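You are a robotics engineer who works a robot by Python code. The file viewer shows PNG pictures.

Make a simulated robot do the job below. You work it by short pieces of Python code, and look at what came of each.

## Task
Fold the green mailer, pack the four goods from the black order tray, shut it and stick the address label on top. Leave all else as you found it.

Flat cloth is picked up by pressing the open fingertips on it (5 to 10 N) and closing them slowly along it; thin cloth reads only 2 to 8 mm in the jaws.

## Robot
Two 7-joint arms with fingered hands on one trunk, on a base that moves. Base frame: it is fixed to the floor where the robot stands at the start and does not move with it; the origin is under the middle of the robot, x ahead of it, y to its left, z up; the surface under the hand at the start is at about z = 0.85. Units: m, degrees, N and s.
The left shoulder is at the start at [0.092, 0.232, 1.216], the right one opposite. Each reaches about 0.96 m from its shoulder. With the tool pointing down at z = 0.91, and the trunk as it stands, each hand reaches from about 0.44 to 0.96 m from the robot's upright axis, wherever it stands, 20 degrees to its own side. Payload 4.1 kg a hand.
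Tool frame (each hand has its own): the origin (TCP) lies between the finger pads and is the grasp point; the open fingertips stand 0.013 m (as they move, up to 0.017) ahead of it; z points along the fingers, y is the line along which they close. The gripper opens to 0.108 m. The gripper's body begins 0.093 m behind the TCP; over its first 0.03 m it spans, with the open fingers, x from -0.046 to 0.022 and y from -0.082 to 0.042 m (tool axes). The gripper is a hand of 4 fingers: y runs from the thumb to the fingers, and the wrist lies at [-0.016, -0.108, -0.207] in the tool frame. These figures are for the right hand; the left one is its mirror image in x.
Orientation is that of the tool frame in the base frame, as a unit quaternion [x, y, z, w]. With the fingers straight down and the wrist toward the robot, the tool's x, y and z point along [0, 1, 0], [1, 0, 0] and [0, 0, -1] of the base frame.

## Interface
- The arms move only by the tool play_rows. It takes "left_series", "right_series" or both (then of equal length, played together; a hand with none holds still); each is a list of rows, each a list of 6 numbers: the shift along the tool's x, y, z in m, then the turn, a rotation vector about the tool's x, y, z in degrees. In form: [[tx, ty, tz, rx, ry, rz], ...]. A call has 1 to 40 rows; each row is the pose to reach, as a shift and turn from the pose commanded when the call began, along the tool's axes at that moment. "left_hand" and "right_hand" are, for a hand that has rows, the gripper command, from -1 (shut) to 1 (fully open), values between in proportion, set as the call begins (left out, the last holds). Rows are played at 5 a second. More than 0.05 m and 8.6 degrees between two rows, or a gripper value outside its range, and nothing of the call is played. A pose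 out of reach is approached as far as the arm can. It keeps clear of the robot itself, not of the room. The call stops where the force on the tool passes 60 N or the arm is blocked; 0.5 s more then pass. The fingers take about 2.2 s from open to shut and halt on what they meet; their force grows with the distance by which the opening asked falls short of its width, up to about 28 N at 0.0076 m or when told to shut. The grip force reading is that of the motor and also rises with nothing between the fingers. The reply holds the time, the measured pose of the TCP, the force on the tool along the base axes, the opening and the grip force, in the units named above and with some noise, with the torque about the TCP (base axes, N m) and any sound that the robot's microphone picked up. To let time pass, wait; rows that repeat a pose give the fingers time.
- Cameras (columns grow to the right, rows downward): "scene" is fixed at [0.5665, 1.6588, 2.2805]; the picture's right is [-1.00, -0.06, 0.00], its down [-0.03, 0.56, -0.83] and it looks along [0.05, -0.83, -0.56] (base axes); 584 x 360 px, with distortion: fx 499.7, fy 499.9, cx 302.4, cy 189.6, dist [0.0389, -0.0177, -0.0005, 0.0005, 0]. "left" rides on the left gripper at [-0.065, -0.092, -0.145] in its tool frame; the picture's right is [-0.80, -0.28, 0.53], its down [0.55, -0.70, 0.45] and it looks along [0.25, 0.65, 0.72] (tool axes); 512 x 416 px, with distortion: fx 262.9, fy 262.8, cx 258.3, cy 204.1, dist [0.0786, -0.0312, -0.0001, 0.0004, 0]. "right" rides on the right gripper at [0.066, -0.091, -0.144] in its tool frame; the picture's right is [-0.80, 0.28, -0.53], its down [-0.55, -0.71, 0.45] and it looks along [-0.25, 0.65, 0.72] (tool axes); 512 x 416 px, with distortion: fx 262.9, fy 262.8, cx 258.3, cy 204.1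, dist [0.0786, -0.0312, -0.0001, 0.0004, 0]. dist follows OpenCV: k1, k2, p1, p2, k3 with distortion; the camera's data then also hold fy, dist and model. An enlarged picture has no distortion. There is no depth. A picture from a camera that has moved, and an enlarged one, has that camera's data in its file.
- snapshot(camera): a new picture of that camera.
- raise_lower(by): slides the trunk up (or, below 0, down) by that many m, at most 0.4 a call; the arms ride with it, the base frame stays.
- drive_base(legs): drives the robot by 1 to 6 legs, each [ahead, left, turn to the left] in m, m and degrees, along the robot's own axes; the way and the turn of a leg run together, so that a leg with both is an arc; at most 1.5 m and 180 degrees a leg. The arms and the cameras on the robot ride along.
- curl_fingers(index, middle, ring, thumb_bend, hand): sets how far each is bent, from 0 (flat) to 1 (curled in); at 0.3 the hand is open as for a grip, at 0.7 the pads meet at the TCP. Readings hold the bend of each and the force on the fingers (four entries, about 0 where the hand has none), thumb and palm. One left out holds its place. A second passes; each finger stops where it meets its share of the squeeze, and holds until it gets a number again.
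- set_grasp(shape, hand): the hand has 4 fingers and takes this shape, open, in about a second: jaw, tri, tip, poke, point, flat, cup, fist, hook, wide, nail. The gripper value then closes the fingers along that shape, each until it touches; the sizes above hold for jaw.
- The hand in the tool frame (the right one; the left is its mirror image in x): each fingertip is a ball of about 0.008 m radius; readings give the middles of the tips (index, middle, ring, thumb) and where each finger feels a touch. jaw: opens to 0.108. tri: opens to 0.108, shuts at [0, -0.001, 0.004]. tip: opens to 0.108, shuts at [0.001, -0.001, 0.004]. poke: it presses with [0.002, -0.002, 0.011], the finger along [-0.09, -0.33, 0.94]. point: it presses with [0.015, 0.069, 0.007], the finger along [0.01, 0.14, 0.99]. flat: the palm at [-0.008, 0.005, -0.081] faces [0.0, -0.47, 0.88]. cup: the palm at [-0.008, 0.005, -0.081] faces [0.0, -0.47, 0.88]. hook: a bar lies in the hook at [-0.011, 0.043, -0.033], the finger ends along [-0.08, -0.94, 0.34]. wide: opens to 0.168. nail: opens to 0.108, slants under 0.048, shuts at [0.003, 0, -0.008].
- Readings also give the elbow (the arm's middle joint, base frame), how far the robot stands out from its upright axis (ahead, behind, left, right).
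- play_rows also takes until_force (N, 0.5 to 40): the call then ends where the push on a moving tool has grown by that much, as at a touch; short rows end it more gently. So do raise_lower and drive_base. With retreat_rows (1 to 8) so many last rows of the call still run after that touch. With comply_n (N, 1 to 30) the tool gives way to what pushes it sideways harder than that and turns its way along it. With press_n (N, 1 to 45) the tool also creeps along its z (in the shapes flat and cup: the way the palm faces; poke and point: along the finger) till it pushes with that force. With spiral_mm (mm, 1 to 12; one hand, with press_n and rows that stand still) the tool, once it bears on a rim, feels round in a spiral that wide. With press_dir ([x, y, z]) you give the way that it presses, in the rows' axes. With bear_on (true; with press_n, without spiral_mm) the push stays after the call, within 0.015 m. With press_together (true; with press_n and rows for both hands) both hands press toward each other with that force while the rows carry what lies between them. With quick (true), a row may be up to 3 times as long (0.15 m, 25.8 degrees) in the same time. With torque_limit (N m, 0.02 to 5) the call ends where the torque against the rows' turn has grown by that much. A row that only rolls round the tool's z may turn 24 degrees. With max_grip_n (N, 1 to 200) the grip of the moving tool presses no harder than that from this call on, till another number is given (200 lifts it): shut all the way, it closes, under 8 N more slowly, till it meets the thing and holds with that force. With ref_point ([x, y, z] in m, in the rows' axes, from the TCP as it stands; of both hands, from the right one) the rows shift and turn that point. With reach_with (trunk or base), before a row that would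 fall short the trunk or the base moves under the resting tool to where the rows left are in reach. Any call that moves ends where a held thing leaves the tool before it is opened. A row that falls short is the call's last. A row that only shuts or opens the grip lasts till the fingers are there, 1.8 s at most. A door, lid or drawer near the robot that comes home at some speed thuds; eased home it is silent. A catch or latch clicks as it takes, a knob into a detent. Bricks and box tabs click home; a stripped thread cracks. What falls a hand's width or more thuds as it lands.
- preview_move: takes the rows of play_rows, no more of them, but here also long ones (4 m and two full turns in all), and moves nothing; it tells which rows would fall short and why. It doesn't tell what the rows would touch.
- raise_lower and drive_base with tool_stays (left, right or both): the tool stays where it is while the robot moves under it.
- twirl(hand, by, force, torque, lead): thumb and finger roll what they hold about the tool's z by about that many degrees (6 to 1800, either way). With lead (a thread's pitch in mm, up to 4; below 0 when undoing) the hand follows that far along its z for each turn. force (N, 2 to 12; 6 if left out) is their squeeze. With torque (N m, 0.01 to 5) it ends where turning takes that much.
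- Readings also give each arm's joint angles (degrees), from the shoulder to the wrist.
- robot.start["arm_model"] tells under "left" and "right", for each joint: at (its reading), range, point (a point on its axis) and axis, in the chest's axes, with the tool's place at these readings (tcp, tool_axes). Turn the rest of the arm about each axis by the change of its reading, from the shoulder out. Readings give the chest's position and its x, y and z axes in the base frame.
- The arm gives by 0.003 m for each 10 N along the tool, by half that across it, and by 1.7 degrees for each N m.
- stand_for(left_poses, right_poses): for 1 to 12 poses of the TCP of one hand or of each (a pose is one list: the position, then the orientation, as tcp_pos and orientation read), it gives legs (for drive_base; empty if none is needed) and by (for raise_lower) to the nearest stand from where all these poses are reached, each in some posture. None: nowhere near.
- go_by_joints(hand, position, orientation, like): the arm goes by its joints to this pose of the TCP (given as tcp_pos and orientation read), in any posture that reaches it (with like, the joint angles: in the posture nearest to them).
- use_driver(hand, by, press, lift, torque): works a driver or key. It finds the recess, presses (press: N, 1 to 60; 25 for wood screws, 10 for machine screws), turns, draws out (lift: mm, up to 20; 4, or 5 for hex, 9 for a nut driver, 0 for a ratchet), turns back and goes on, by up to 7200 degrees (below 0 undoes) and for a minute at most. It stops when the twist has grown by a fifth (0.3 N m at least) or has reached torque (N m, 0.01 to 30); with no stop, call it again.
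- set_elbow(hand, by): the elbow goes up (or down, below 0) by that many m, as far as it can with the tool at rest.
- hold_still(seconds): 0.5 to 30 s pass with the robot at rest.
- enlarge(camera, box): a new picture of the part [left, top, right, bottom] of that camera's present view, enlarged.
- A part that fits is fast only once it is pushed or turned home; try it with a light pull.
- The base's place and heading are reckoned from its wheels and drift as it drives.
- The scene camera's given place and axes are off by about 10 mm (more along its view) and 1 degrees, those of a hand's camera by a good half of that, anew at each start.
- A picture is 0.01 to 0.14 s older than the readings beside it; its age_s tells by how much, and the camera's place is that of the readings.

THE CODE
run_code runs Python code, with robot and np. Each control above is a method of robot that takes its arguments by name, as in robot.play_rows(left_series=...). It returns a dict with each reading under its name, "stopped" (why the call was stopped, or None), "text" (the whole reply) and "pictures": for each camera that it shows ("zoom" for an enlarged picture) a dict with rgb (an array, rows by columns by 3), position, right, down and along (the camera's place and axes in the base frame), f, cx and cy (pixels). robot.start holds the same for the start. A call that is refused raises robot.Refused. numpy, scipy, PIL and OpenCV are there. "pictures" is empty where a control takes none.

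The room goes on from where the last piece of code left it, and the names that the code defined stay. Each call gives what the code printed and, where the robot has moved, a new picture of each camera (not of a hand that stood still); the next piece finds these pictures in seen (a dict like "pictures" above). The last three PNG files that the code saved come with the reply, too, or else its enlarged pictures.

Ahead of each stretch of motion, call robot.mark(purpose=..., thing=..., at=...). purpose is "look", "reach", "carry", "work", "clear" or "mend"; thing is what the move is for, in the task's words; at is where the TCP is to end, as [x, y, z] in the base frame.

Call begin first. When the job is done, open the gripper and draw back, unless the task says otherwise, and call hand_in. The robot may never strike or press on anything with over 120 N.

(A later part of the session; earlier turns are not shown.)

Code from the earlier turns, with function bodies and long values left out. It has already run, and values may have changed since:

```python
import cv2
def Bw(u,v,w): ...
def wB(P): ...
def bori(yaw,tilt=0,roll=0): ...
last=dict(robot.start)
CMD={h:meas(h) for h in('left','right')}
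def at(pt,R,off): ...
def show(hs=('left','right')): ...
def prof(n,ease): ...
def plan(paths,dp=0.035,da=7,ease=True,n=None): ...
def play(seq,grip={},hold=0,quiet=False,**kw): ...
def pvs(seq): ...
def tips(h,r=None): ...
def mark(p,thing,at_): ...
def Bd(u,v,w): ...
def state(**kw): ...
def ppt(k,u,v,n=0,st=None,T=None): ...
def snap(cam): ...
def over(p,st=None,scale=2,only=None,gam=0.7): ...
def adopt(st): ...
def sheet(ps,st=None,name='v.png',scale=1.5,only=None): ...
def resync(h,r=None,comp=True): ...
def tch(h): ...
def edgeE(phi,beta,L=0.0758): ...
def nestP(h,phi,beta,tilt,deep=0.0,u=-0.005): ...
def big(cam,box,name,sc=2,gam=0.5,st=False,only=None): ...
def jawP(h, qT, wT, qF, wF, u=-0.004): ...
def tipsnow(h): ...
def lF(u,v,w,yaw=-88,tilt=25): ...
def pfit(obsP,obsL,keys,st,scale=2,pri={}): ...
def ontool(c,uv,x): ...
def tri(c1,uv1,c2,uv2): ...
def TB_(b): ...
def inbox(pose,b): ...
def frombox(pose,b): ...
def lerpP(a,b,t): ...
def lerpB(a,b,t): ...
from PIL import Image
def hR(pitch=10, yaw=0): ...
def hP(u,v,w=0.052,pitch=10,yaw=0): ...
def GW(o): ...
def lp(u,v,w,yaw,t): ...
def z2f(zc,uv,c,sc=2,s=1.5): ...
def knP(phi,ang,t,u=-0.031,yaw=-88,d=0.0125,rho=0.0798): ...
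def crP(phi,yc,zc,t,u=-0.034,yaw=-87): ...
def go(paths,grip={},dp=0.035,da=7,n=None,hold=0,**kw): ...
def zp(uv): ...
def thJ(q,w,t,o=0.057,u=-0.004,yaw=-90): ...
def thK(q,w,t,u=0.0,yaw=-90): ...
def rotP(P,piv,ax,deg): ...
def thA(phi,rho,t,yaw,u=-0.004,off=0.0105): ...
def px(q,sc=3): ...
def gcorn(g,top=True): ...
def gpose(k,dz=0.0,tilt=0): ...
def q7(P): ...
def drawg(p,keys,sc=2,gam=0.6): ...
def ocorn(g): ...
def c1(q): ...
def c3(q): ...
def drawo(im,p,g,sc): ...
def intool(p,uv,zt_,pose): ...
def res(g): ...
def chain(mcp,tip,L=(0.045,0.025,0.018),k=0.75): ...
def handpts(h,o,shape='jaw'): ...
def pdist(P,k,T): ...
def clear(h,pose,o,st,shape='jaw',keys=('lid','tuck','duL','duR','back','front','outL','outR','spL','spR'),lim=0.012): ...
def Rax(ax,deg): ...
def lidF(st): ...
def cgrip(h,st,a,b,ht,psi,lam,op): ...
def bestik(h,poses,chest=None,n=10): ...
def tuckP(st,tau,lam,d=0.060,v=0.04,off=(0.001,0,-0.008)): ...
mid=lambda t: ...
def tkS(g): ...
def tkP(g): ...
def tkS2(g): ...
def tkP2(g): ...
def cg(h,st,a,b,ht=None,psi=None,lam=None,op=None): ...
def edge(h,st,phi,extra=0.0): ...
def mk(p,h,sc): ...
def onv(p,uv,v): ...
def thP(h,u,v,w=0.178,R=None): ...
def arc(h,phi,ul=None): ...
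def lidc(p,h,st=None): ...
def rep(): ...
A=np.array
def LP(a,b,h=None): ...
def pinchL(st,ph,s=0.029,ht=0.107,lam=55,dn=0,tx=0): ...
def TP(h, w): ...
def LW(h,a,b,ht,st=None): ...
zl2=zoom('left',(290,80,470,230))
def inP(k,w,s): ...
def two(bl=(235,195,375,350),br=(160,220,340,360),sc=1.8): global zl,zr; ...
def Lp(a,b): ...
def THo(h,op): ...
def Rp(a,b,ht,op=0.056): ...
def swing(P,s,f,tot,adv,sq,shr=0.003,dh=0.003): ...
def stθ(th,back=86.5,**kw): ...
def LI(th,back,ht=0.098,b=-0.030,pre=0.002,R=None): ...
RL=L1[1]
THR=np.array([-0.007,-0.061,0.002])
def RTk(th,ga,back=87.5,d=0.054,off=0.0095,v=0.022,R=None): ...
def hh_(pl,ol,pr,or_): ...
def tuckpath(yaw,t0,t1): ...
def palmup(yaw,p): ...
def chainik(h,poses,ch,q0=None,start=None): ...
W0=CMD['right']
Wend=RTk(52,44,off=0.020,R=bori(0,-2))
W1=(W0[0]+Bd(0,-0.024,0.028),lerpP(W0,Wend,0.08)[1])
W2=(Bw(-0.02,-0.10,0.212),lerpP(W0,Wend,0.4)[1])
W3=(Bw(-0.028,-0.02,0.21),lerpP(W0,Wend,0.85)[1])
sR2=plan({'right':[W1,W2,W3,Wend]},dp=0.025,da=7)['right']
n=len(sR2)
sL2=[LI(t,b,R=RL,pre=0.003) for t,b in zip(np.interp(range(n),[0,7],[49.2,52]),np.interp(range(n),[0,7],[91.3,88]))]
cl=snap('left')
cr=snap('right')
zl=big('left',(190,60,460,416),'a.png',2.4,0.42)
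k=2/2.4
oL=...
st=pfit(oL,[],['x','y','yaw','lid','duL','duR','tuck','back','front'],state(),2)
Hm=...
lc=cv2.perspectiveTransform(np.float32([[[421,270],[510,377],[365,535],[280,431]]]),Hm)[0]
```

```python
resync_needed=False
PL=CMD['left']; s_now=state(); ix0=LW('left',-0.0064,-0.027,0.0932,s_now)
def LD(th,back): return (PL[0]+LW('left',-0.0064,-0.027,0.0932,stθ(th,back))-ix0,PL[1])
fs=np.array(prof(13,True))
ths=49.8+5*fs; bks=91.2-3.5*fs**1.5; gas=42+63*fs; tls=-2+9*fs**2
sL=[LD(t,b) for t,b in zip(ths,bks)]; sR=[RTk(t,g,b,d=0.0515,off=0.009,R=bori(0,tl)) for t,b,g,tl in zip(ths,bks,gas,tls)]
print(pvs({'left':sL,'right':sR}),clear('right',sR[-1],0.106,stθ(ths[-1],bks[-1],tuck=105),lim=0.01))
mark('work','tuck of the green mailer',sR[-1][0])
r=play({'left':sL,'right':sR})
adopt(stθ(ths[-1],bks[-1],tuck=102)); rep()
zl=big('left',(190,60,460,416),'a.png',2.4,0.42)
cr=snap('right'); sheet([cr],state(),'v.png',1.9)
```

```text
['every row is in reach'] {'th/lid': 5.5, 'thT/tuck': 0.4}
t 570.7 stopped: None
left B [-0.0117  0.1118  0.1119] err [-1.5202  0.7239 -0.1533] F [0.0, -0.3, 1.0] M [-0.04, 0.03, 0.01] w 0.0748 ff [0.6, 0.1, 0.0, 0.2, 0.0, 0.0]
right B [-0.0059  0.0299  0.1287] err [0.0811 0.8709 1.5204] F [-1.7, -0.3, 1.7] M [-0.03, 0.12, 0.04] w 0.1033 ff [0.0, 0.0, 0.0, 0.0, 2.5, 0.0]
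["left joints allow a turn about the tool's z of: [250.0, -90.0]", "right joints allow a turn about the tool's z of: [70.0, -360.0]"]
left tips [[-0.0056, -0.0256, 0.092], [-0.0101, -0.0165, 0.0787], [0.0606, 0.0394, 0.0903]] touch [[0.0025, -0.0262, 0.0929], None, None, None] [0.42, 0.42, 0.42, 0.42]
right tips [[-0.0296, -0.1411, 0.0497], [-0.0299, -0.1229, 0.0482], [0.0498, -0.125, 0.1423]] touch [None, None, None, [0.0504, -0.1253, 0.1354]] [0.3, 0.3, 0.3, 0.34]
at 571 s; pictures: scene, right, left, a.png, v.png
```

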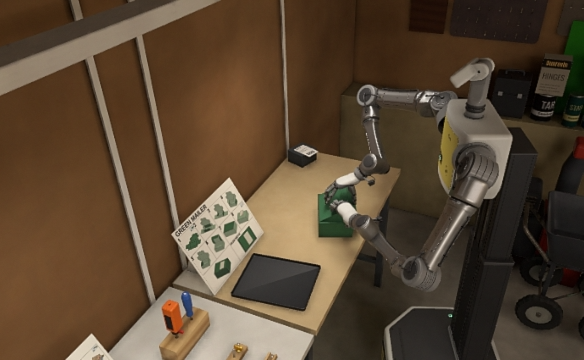

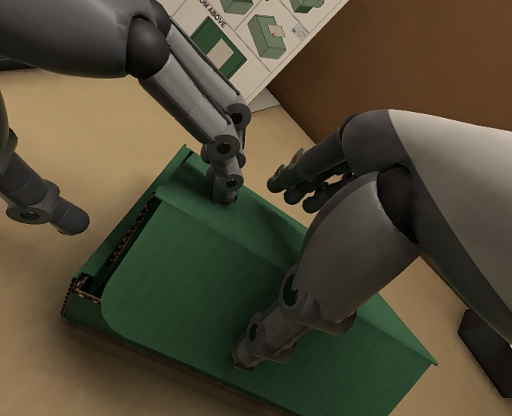

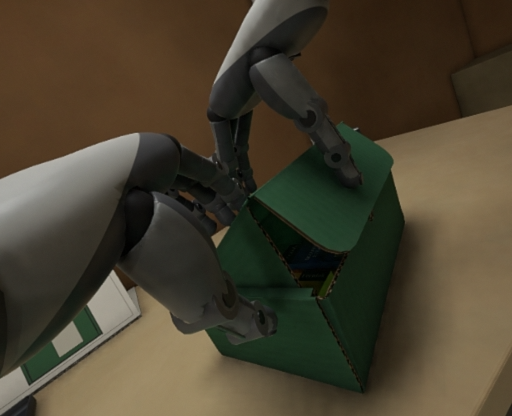

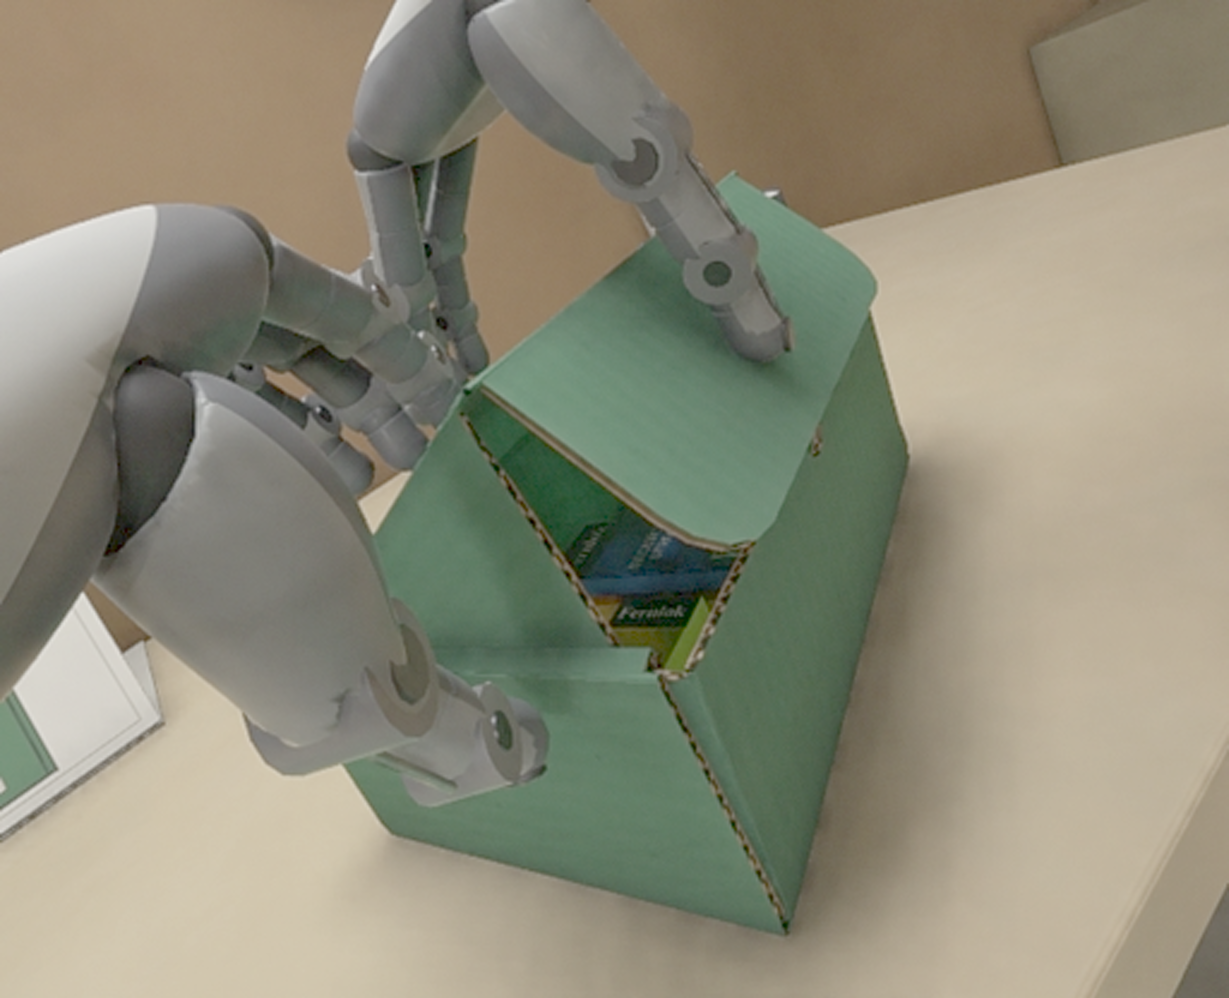

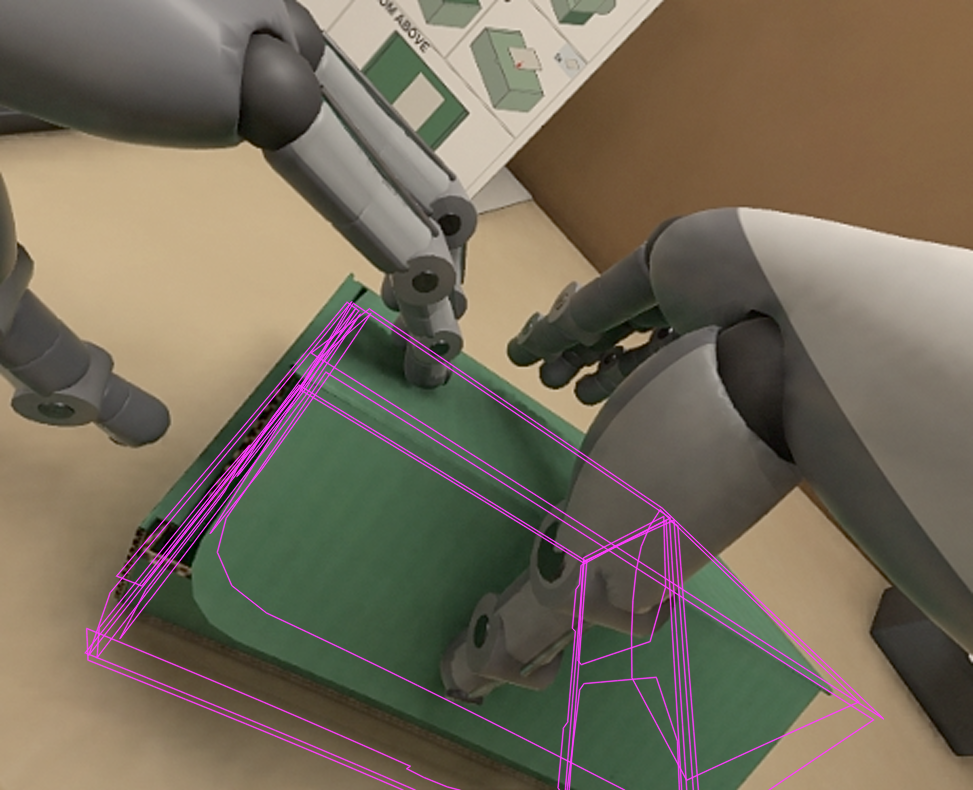

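```python
zr=big('right',(40,130,460,416),'b.png',2.4,0.4)
k=2/2.4
oL=[(zl,A([688,673.])*k,'front',(-0.1526,0.1108,0)),(zl,A([464,415.])*k,'duL',(0.292,0.1025,0)),(zl,A([482,390.])*k,'tuck',(0.3005,0.098,0)),(zl,A([909,456.])*k,'floor',(-0.0765,-0.112,-0.0013)),(zl,A([787,934.])*k,'floor',(-0.0765,0.1145,-0.0013)),(zl,A([391,833.])*k,'floor',(0.0765,0.1145,-0.0013)),(zl,A([735,173.])*k,'lid',(0.2987,-0.103,-0.0013)),(zl,A([690,537.])*k,'tuck',(0.359,0.095,0))]
lL=[(zl,A([615,642.])*k,'duL',((0.292,0.1025,0),(0.2669,0.1705,0))),(zl,A([820,420.])*k,'tuck',((0.3705,0.075,-0.0013),(0.3705,-0.075,-0.0013))),(zl,A([867,315.])*k,'tuck',((0.3705,0.075,-0.0013),(0.3705,-0.075,-0.0013))),(zl,A([745,555.])*k,'front',((-0.1526,0.1108,0),(-0.1526,-0.1108,0)))]
st=pfit(oL,lL,['x','y','yaw','lid','tuck','back','front'],state(),2); adopt(st); rep()
print('theta',st['back']-90+st['lid'])
def pts():
    for nm,p in (('hinge',lidF(state())[0]),('fold',ppt('lid',0.2987,0)),('tip',ppt('tuck',0.3705,0)),('fronttop',ppt('front',-0.1526,0.03,0.00135))): print(nm,wB(p))
    print('thumb in tuck',inP('tuck',tips('right')[3],state()),'R tips',[wB(t).round(4).tolist() for t in tips('right')],'L tips',[wB(t).round(4).tolist() for t in tips('left')])
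pts()
```

```text
{'x': 0.5345, 'y': -0.2104, 'yaw': 1.6444, 'lid': 58.578, 'tuck': 84.5446, 'back': 92.1405, 'front': 84.9137} [ 0. -1. -7. -2.  2.  1.  2.  2. -0. -0. -1. -3. -1.  0.  6.  4. -2. -3. -1. -0.]
left tips [[-0.0069, -0.0282, 0.1055], [-0.01, -0.0193, 0.0916], [0.0587, 0.0372, 0.1099]] touch [[0.0011, -0.0287, 0.1072], None, None, None] [0.42, 0.42, 0.42, 0.42]
right tips [[-0.0262, -0.1379, 0.0613], [-0.0262, -0.1197, 0.06], [0.0433, -0.1232, 0.1617]] touch [None, None, None, [0.0446, -0.1235, 0.1549]] [0.3, 0.3, 0.3, 0.34]
theta 60.71849622329018
hinge [ 0.0726 -0.      0.0793]
fold [-0.0541  0.      0.1503]
tip [-0.095  -0.      0.0913]
fronttop [-0.081   0.03    0.0783]
thumb in tuck [ 0.3434  0.0207 -0.0124] R tips [[0.0319, 0.0354, 0.1322], [0.0331, 0.0172, 0.1315], [0.0326, 0.0003, 0.1351], [-0.0897, 0.0207, 0.1207]] L tips [[-0.016, 0.0743, 0.1369], [-0.0024, 0.0832, 0.1329], [0.0125, 0.094, 0.1344], [-0.052, 0.1397, 0.0818]]
at 571 s; pictures: b.png
```

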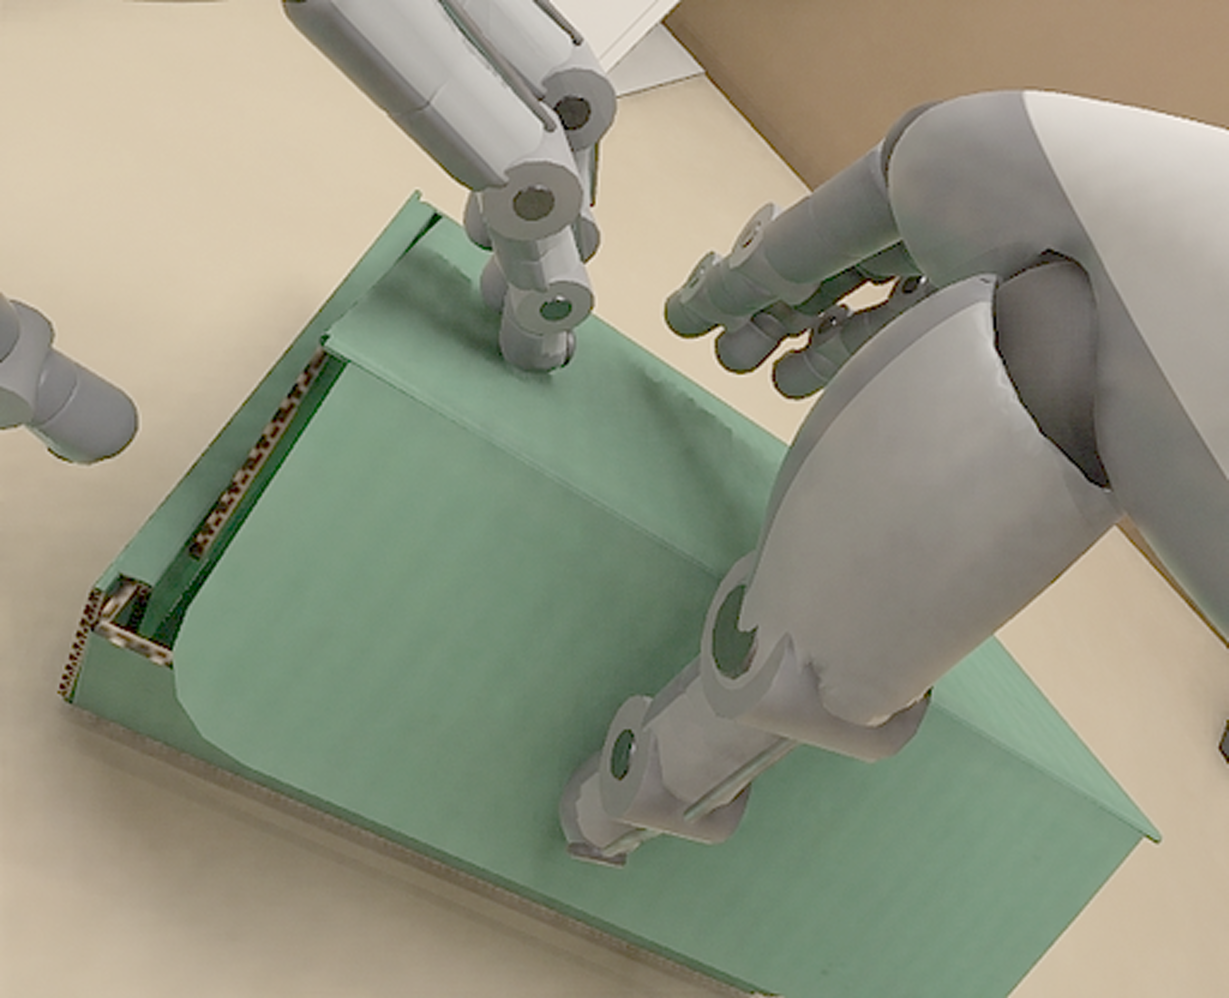

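```python
PL=CMD['left']; s_now=state(); ixm=tips('left')[0]
def LX(a,ht,b=-0.028,s=None): return (PL[0]+LW('left',a,b,ht,s or s_now)-ixm,PL[1])
wl=[LX(-0.014,0.09),LX(-0.015,0.03),LX(-0.009,0.016)]
sL=plan({'left':wl},dp=0.02)['left']+[LX(-0.005,0.0155),LX(-0.002,0.015)]
for p in (sL[3],sL[-3],sL[-1]): print(clear('left',p,0.076,state(),lim=0.012),hh_(p,0.076,CMD['right'],0.105))
print(pvs({'left':sL}))
mark('reach','hinge of the mailer lid, to hold the box',sL[-1][0])
r=play({'left':sL}); rep(); show(['right'])
zl=big('left',(190,60,512,416),'a.png',2.4,0.42)
```

```text
{'ixT/lid': 7.2} ('ix', 'ix', np.float64(24.3))
{'ixT/lid': 1.5, 'miT/lid': 6.5, 'miT/back': 7.4} ('ix', 'ix', np.float64(39.4))
{'ixT/lid': -5.5, 'miT/lid': -0.5, 'riT/lid': 11.7, 'ixT/back': 8.6, 'miT/back': 0.3, 'riT/back': 11.4, 'th/table': 26.3} ('ix', 'ix', np.float64(39.7))
['every row is in reach']
t 573.0 stopped: None
left B [0.044  0.1091 0.0661] err [-0.0877  0.2847  2.5579] F [1.0, 0.3, 3.4] M [-0.11, -0.01, -0.01] w 0.0769 ff [3.0, 0.0, 0.0, 0.0, 0.0, 0.0]
["left joints allow a turn about the tool's z of: [290.0, -80.0]"]
left tips [[-0.0063, -0.0305, 0.0163], [-0.0084, -0.0196, 0.0016], [0.0606, 0.0369, 0.0192]] touch [[-0.0011, -0.0298, 0.0167], None, None, None] [0.4, 0.42, 0.42, 0.42]
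right tips [[-0.0259, -0.1379, 0.0616], [-0.0259, -0.1197, 0.0603], [0.0444, -0.1237, 0.1607]] touch [None, None, None, [0.0447, -0.1233, 0.1537]] [0.3, 0.3, 0.3, 0.34]
right B [-0.0295  0.0274  0.1283] err [-0.3189  0.8709  1.1204] F [-0.9, 0.6, 2.1] M [-0.05, 0.13, -0.04] w 0.1033 ff [0.1, 0.0, 0.0, 0.0, 2.7, 0.0]
at 573 s; pictures: scene, left, a.png
```

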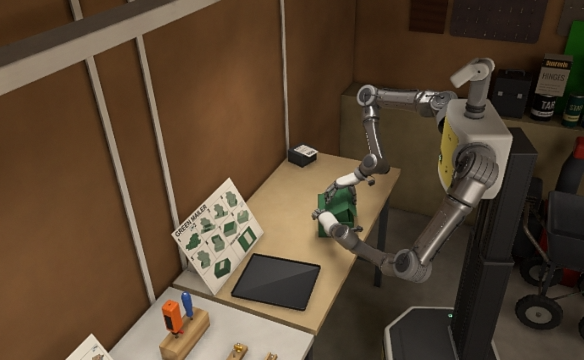

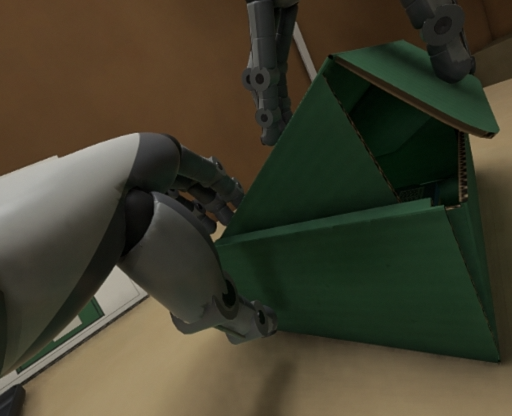

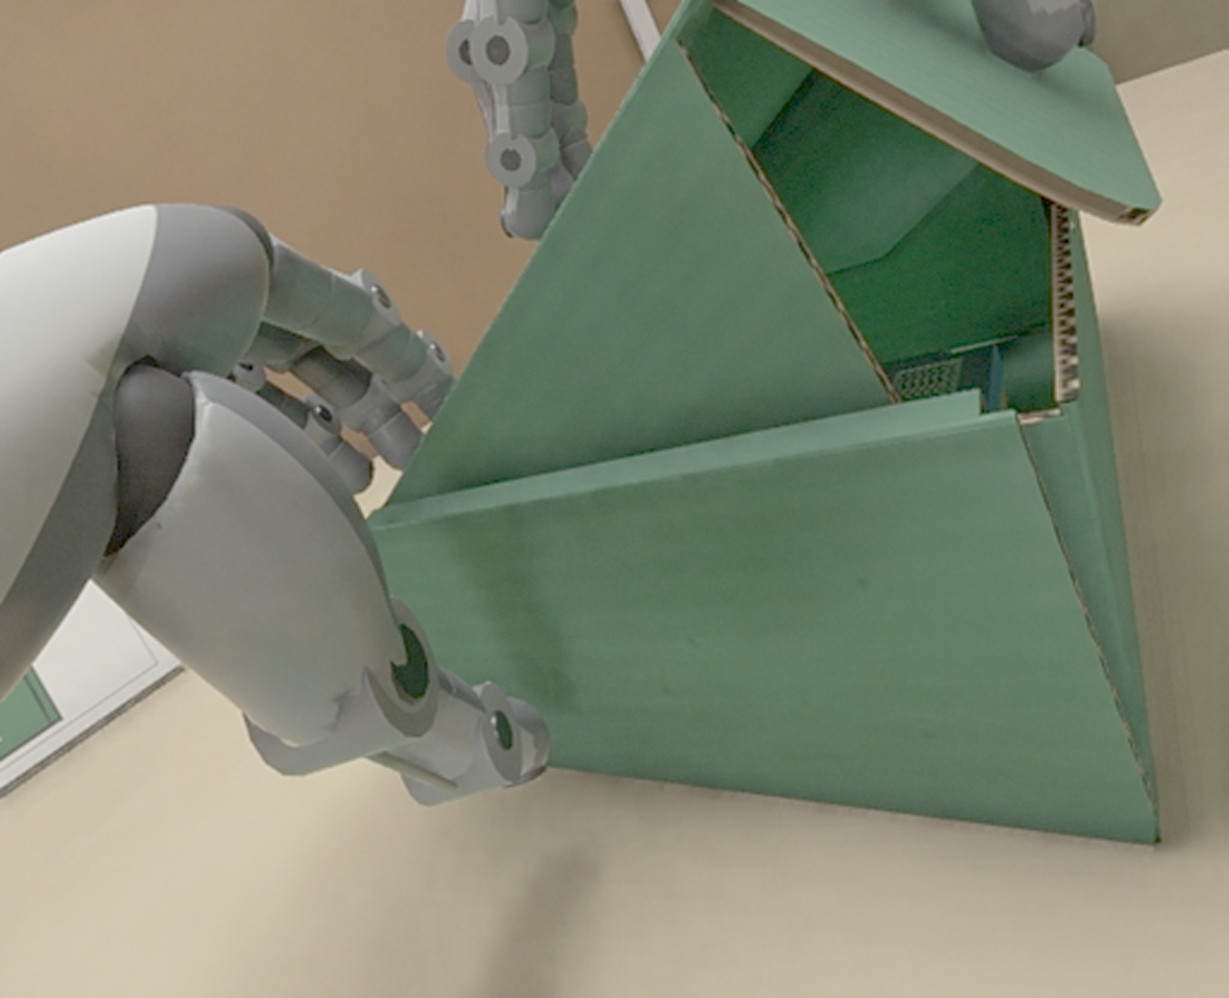

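```python
PR=CMD['right']; thc=PR[0]+PR[1]@THR; PL=CMD['left']; o,hh,vv,aa=lidF(state())
fs=np.array(prof(7,True))
sR=[at(thc+Bd(0.020*f,0,-0.004*f**2),Rax(Bd(0,1,0),-7*f)@PR[1],THR) for f in fs]
print((sR[-1][1][:,2]).round(2),(PR[1][:,2]).round(2))
sL=[(PL[0]+aa*0.0025*min(1,3*f),PL[1]) for f in fs]
print(pvs({'left':sL,'right':sR}))
assert sR[-1][1][0,2]>PR[1][0,2]
mark('work','tuck of the green mailer',sR[-1][0])
r=play({'left':sL,'right':sR}); rep()
zl=big('left',(300,30,512,250),'a.png',2.4,0.42)
```

```text
[ 0.24  0.01 -0.97] [ 0.12  0.   -0.99]
['every row is in reach']
t 574.9 stopped: None
left B [0.0441 0.1095 0.0659] err [1.2346 0.7197 4.5385] F [5.5, 0.6, 8.0] M [-0.31, 0.01, 0.21] w 0.0764 ff [9.5, 0.0, 0.1, 0.0, 0.0, 0.0]
right B [-0.012   0.0277  0.1303] err [-1.2134  1.1428 -0.1679] F [-3.5, 0.9, 0.8] M [-0.03, 0.12, -0.02] w 0.1019 ff [0.0, 0.0, 0.1, 0.0, 4.4, 0.0]
["left joints allow a turn about the tool's z of: [290.0, -80.0]", "right joints allow a turn about the tool's z of: [70.0, -350.0]"]
left tips [[-0.0067, -0.0303, 0.0169], [-0.0085, -0.0188, 0.0013], [0.061, 0.037, 0.0191]] touch [[-0.0009, -0.0297, 0.0165], None, None, None] [0.4, 0.42, 0.42, 0.42]
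right tips [[-0.042, -0.1384, 0.0516], [-0.0421, -0.1202, 0.0502], [0.0394, -0.1236, 0.142]] touch [None, None, None, [0.0364, -0.1236, 0.1356]] [0.3, 0.3, 0.3, 0.35]
at 575 s; pictures: scene, right, a.png
```

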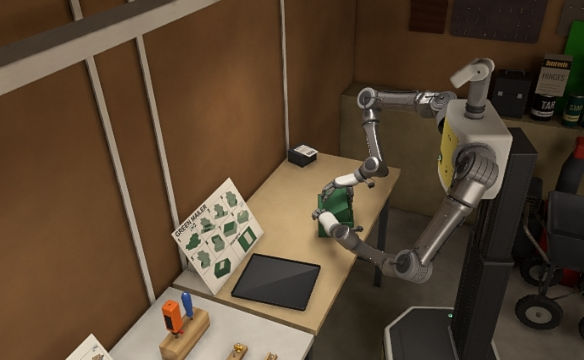

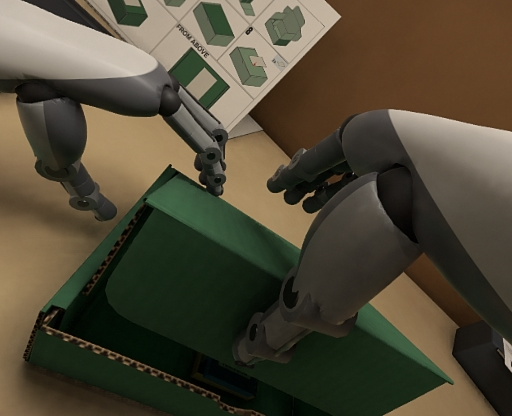

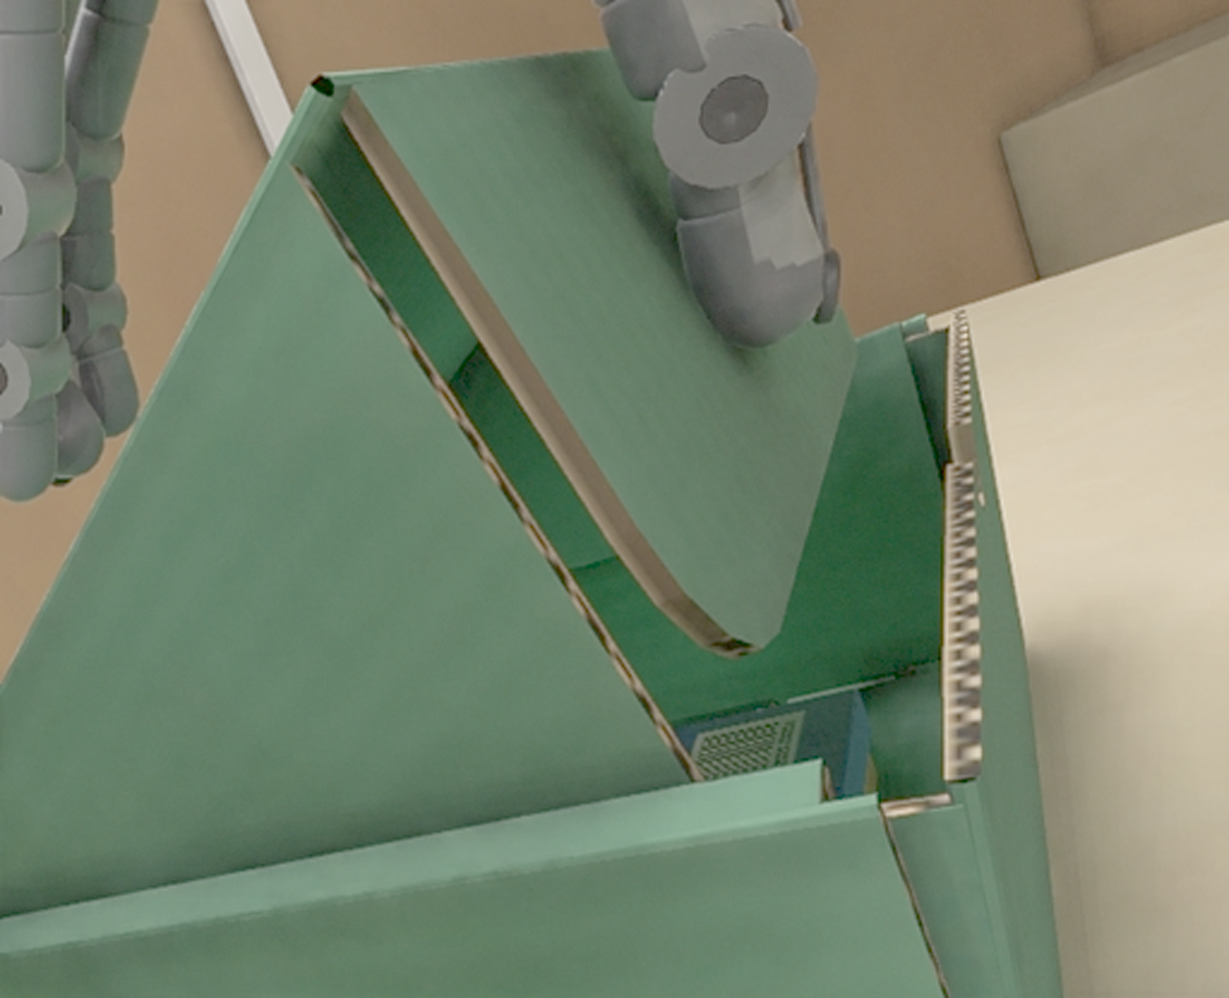

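```python
k=2/2.4
oL=[(zl,A([963,778.])*k,'front',(-0.1526,0.1108,0)),(zl,A([958,314.])*k,'front',(-0.1526,-0.1108,0)),(zl,A([297,168.])*k,'duL',(0.292,0.1025,0)),(zl,A([346,98.])*k,'tuck',(0.3005,0.098,0)),(zl,A([672,601.])*k,'tuck',(0.359,0.095,0)),(zl,A([718,643.])*k,'tuck',(0.367,0.087,0))]
lL=[(zl,A([697,777.])*k,'duL',((0.292,0.1025,0),(0.2669,0.1705,0))),(zl,A([800,560.])*k,'tuck',((0.3705,0.075,-0.0013),(0.3705,-0.075,-0.0013))),(zl,A([850,385.])*k,'tuck',((0.3705,0.075,-0.0013),(0.3705,-0.075,-0.0013))),(zl,A([2,680.])*k,'lid',((0.2,0.103,-0.0013),(0.29,0.103,-0.0013)))]
st=pfit(oL,lL,['x','y','yaw','lid','tuck','back'],state(tuck=104),2,pri={'y':2}); adopt(st); print('theta',st['back']-90+st['lid']); pts()
bk=st['back']
for t,g,tl in ((61,104,14),(66,101,16),(70,99,18),(73,97,19),(76,95,20)):
    s_=stθ(t,bk,tuck=g); 
    for d in (0.042,):
        p=RTk(t,g,bk,d=d,R=bori(0,tl),v=0.021); print(t,g,'thumb',wB(p[0]+p[1]@THR).round(4),'tip',wB(ppt('tuck',0.3705,0,0,s_)).round(4),clear('right',p,0.104,s_,lim=0.014))
```

```text
{'x': 0.5322, 'y': -0.2124, 'yaw': 1.713, 'lid': 55.9238, 'tuck': 111.2977, 'back': 92.4565} [ -0.   6.   5.   3.  -7.  -4.   6.   8.   3.   2.   7.  -3.  -2. -10.  -5.   4.]
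theta 58.38027664680179
hinge [ 0.0722 -0.      0.0793]
fold [-0.0515 -0.      0.1554]
tip [-0.0644 -0.      0.0848]
fronttop [-0.081   0.03    0.0783]
thumb in tuck [ 0.342   0.0232 -0.0091] R tips [[0.0505, 0.0378, 0.1411], [0.0518, 0.0196, 0.1406], [0.0508, 0.0027, 0.144], [-0.0682, 0.0232, 0.1144]] L tips [[0.0635, 0.0741, 0.0934], [0.078, 0.0857, 0.0873], [0.0929, 0.0966, 0.0888], [0.0285, 0.1415, 0.0355]]
61 104 thumb [-0.0749  0.021   0.1116] tip [-0.0734  0.      0.0803] {'th/lid': 7.3, 'thT/tuck': -0.0}
66 101 thumb [-0.0792  0.021   0.0995] tip [-0.0766 -0.      0.0684] {'th/lid': 7.4, 'thT/tuck': -0.0}
70 99 thumb [-0.0816  0.021   0.0895] tip [-0.078  -0.      0.0585] {'th/lid': 7.4, 'thT/tuck': -0.0, 'thT/front': 4.1}
73 97 thumb [-0.0833  0.021   0.082 ] tip [-0.0792 -0.      0.051 ] {'th/lid': 7.5, 'thT/tuck': -0.0, 'thT/front': -3.3}
76 95 thumb [-0.0847  0.021   0.0744] tip [-0.08    0.      0.0435] {'th/lid': 7.5, 'thT/tuck': -0.0, 'thT/front': -6.6}
at 575 s; pictures: none, as the robot has not moved
```

```python
PR=CMD['right']; thc=PR[0]+PR[1]@THR
sR=[at(thc+Bd(du,0,dw),Rax(Bd(0,1,0),-t_)@PR[1],THR) for du,dw,t_ in ((-0.0005,-0.002,0.3),(-0.0015,-0.007,0.8),(-0.0035,-0.0125,1.3),(-0.006,-0.017,1.7),(-0.008,-0.020,2),(-0.009,-0.021,2))]
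mark('work','tuck of the green mailer',sR[-1][0])
r=play({'right':sR}); show(['left']); print([wB(t).round(4).tolist() for t in tips('right')])
zl=big('left',(300,60,512,280),'a.png',2.2,0.42)
```

```text
t 576.5 stopped: None
right B [-0.0184  0.0283  0.1107] err [-0.2988 -0.2697 -0.8095] F [-2.6, -0.7, 0.9] M [0.0, 0.12, -0.01] w 0.1012 ff [0.1, 0.0, 0.0, 0.0, 2.9, 0.1]
["right joints allow a turn about the tool's z of: [70.0, -350.0]"]
left B [0.0476 0.1097 0.0656] err [ 2.3346 -1.0803  4.2385] F [5.5, -1.5, 7.4] M [-0.25, 0.02, 0.18] w 0.0758 ff [9.0, 0.0, 0.0, 0.0, 0.1, 0.1]
[[0.0413, 0.0361, 0.1238], [0.0425, 0.0179, 0.1233], [0.0414, 0.001, 0.1268], [-0.0748, 0.0213, 0.0927]]
at 577 s; pictures: scene, right, a.png
```

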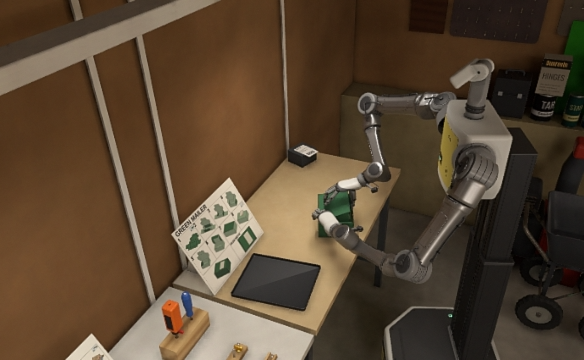

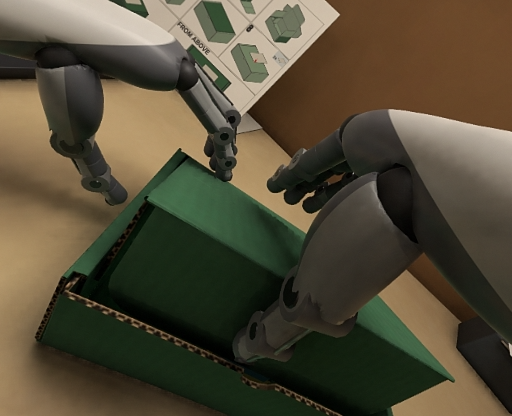

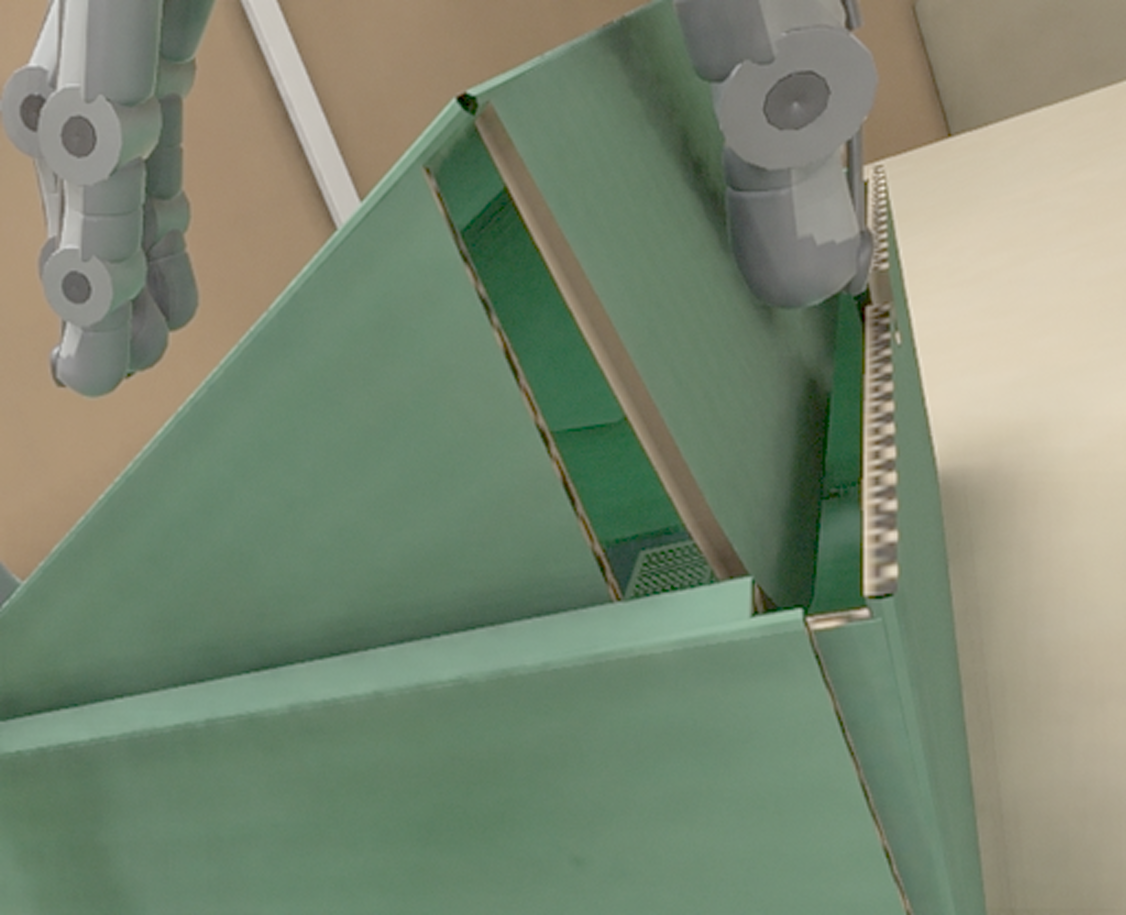

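```python
PR=CMD['right']; MIo=np.array(last['right_fingertips'][1]); bk=92.4
def RF(u,w,tl=16): return at(Bw(u,0.018,w),bori(0,tl),MIo)
print(wB(PR[0]+PR[1]@MIo))
def onlid(th,ht,a=-0.0085): p=wB(LW('right',a,-0.12,ht,stθ(th,bk))); return p[0],p[2]
w1=[RF(0.030,0.1235),RF(0.012,0.1245),RF(*onlid(69,0.088,-0.0105))]
s1_=plan({'right':w1},dp=0.014,ease=False)['right']
s2_=[RF(*onlid(t,0.088+0.012*(t-69)/24)) for t in (72,75,78,81,84,87,89,91,93,95)]
for p,t in ((s1_[0],69),(s1_[-1],69),(s2_[3],81),(s2_[-3],91)): print(wB(p[0]+p[1]@THR).round(3),clear('right',p,0.104,stθ(t,bk,tuck=95),lim=0.012))
print(pvs({'right':s1_+s2_}))
mark('work','lid of the green mailer',s2_[-3][0])
r=play({'right':s1_+s2_[:4]}); show(['left'])
if not r['stopped']:
    r=play({'right':s2_[4:]},until_force=8); show(['left'])
print([wB(t).round(4).tolist() for t in tips('right')])
zl=big('left',(180,100,512,400),'a.png',2.2,0.42)
```

```text
[0.0428 0.0183 0.1243]
[-0.089  0.021  0.092] {'thT/tuck': 4.4, 'thT/front': 7.3}
[-0.125  0.02   0.089] {'ixT/lid': 1.8, 'miT/lid': 1.8, 'riT/lid': 5.0}
[-0.138  0.021  0.071] {'ixT/lid': 0.3, 'miT/lid': 0.3, 'riT/lid': 3.9}
[-0.146  0.021  0.054] {'ixT/lid': 0.7, 'miT/lid': 0.7, 'riT/lid': 4.6}
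['every row is in reach']
t 580.6 stopped: None
right B [-0.0796  0.0281  0.0916] err [0.6531 0.662  2.0372] F [1.4, 1.0, 2.2] M [0.01, -0.12, 0.04] w 0.105 ff [1.2, 2.1, 0.1, 0.1, 0.1, 0.1]
["right joints allow a turn about the tool's z of: [60.0, -80.0]"]
left B [0.0458 0.109  0.0639] err [ 0.6346 -1.7803  2.5385] F [1.7, -2.2, 4.9] M [-0.15, -0.01, 0.0] w 0.0744 ff [5.2, 0.0, 0.0, 0.0, 0.1, 0.0]
t 582.5 stopped: stopped in row 6 (right hand): the force on the tool changed by as much as was asked; the commanded pose now lies on the row's line, as far along as the tool got
right B [-0.0872  0.0271  0.0733] err [-0.1  -0.15  1.7 ] F [-0.4, -0.6, 3.4] M [0.0, -0.22, -0.03] w 0.1046 ff [0.1, 3.4, 0.1, 0.0, 0.0, 0.1]
["right joints allow a turn about the tool's z of: [50.0, -80.0]", "stopped in row 6 (right hand): the force on the tool changed by as much as was asked; the commanded pose now lies on the row's line, as far along as the tool got"]
left B [0.0457 0.1101 0.0648] err [ 0.4346 -0.6803  3.4385] F [-0.4, -0.1, 0.8] M [-0.01, -0.02, 0.03] w 0.076 ff [0.8, 0.0, 0.0, 0.0, 0.1, 0.1]
[[-0.0268, 0.0361, 0.0882], [-0.0263, 0.0165, 0.0866], [-0.0274, 0.0006, 0.0907], [-0.1454, 0.0204, 0.0537]]
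at 583 s; pictures: scene, right, a.png
```

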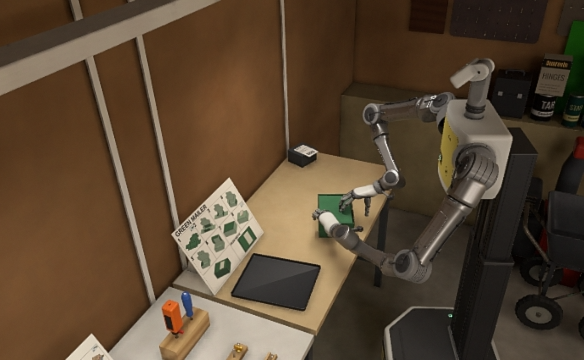

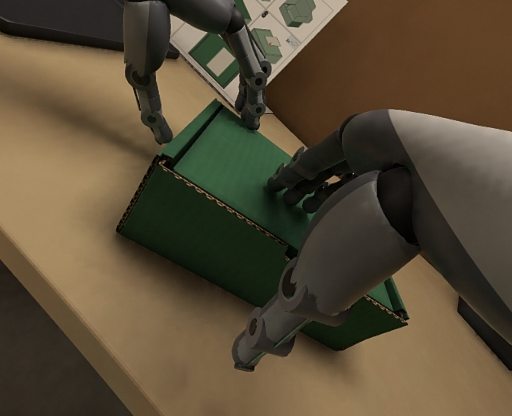

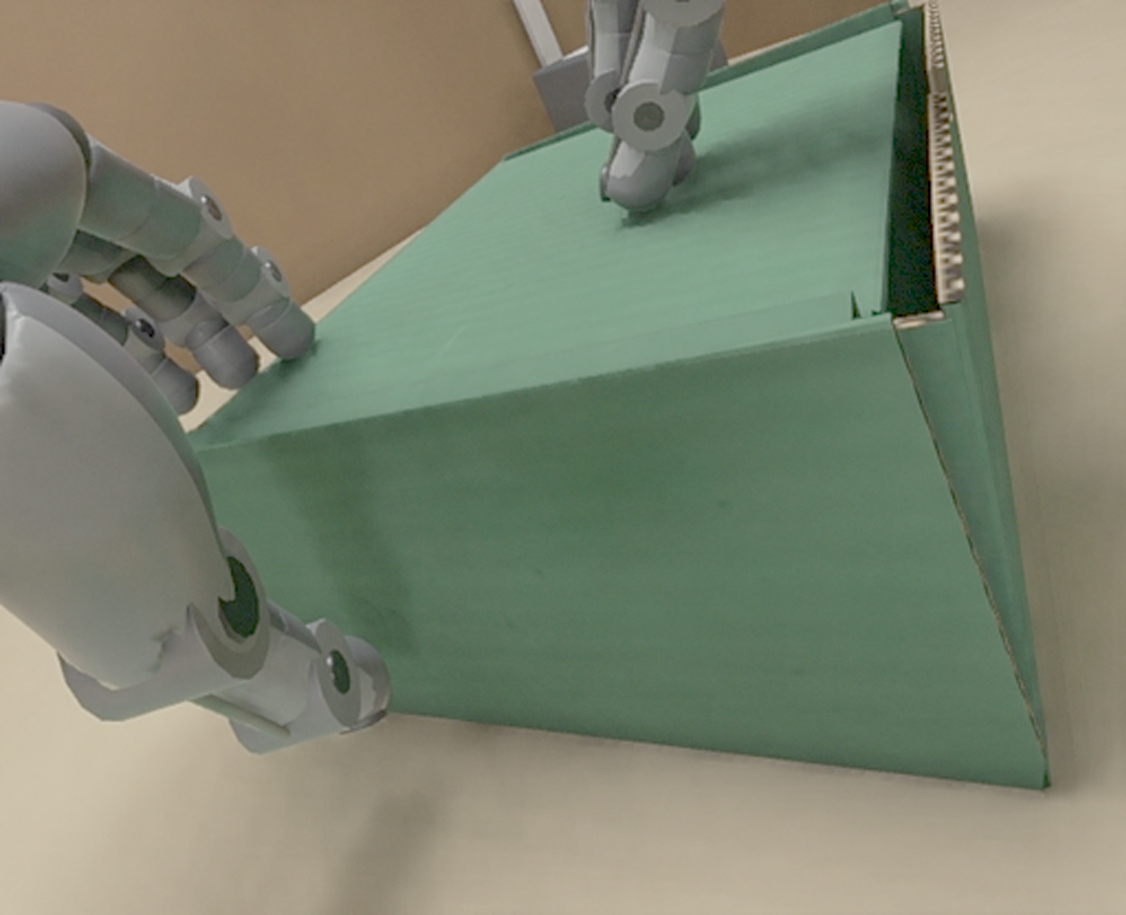

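```python
zs=big('scene',(282,138,324,172),'c.png',2.4,0.7)
Image.fromarray(over(zl2,False,3.6,None,0.45)[220:700,280:900]).resize((1240,960),Image.LANCZOS).save('b.png')
print(zs['f'] if isinstance(zs,dict) else '',zs['rgb'].shape)
```

```text
5277.2 (359, 584, 3)
at 583 s; pictures: c.png, b.png
```

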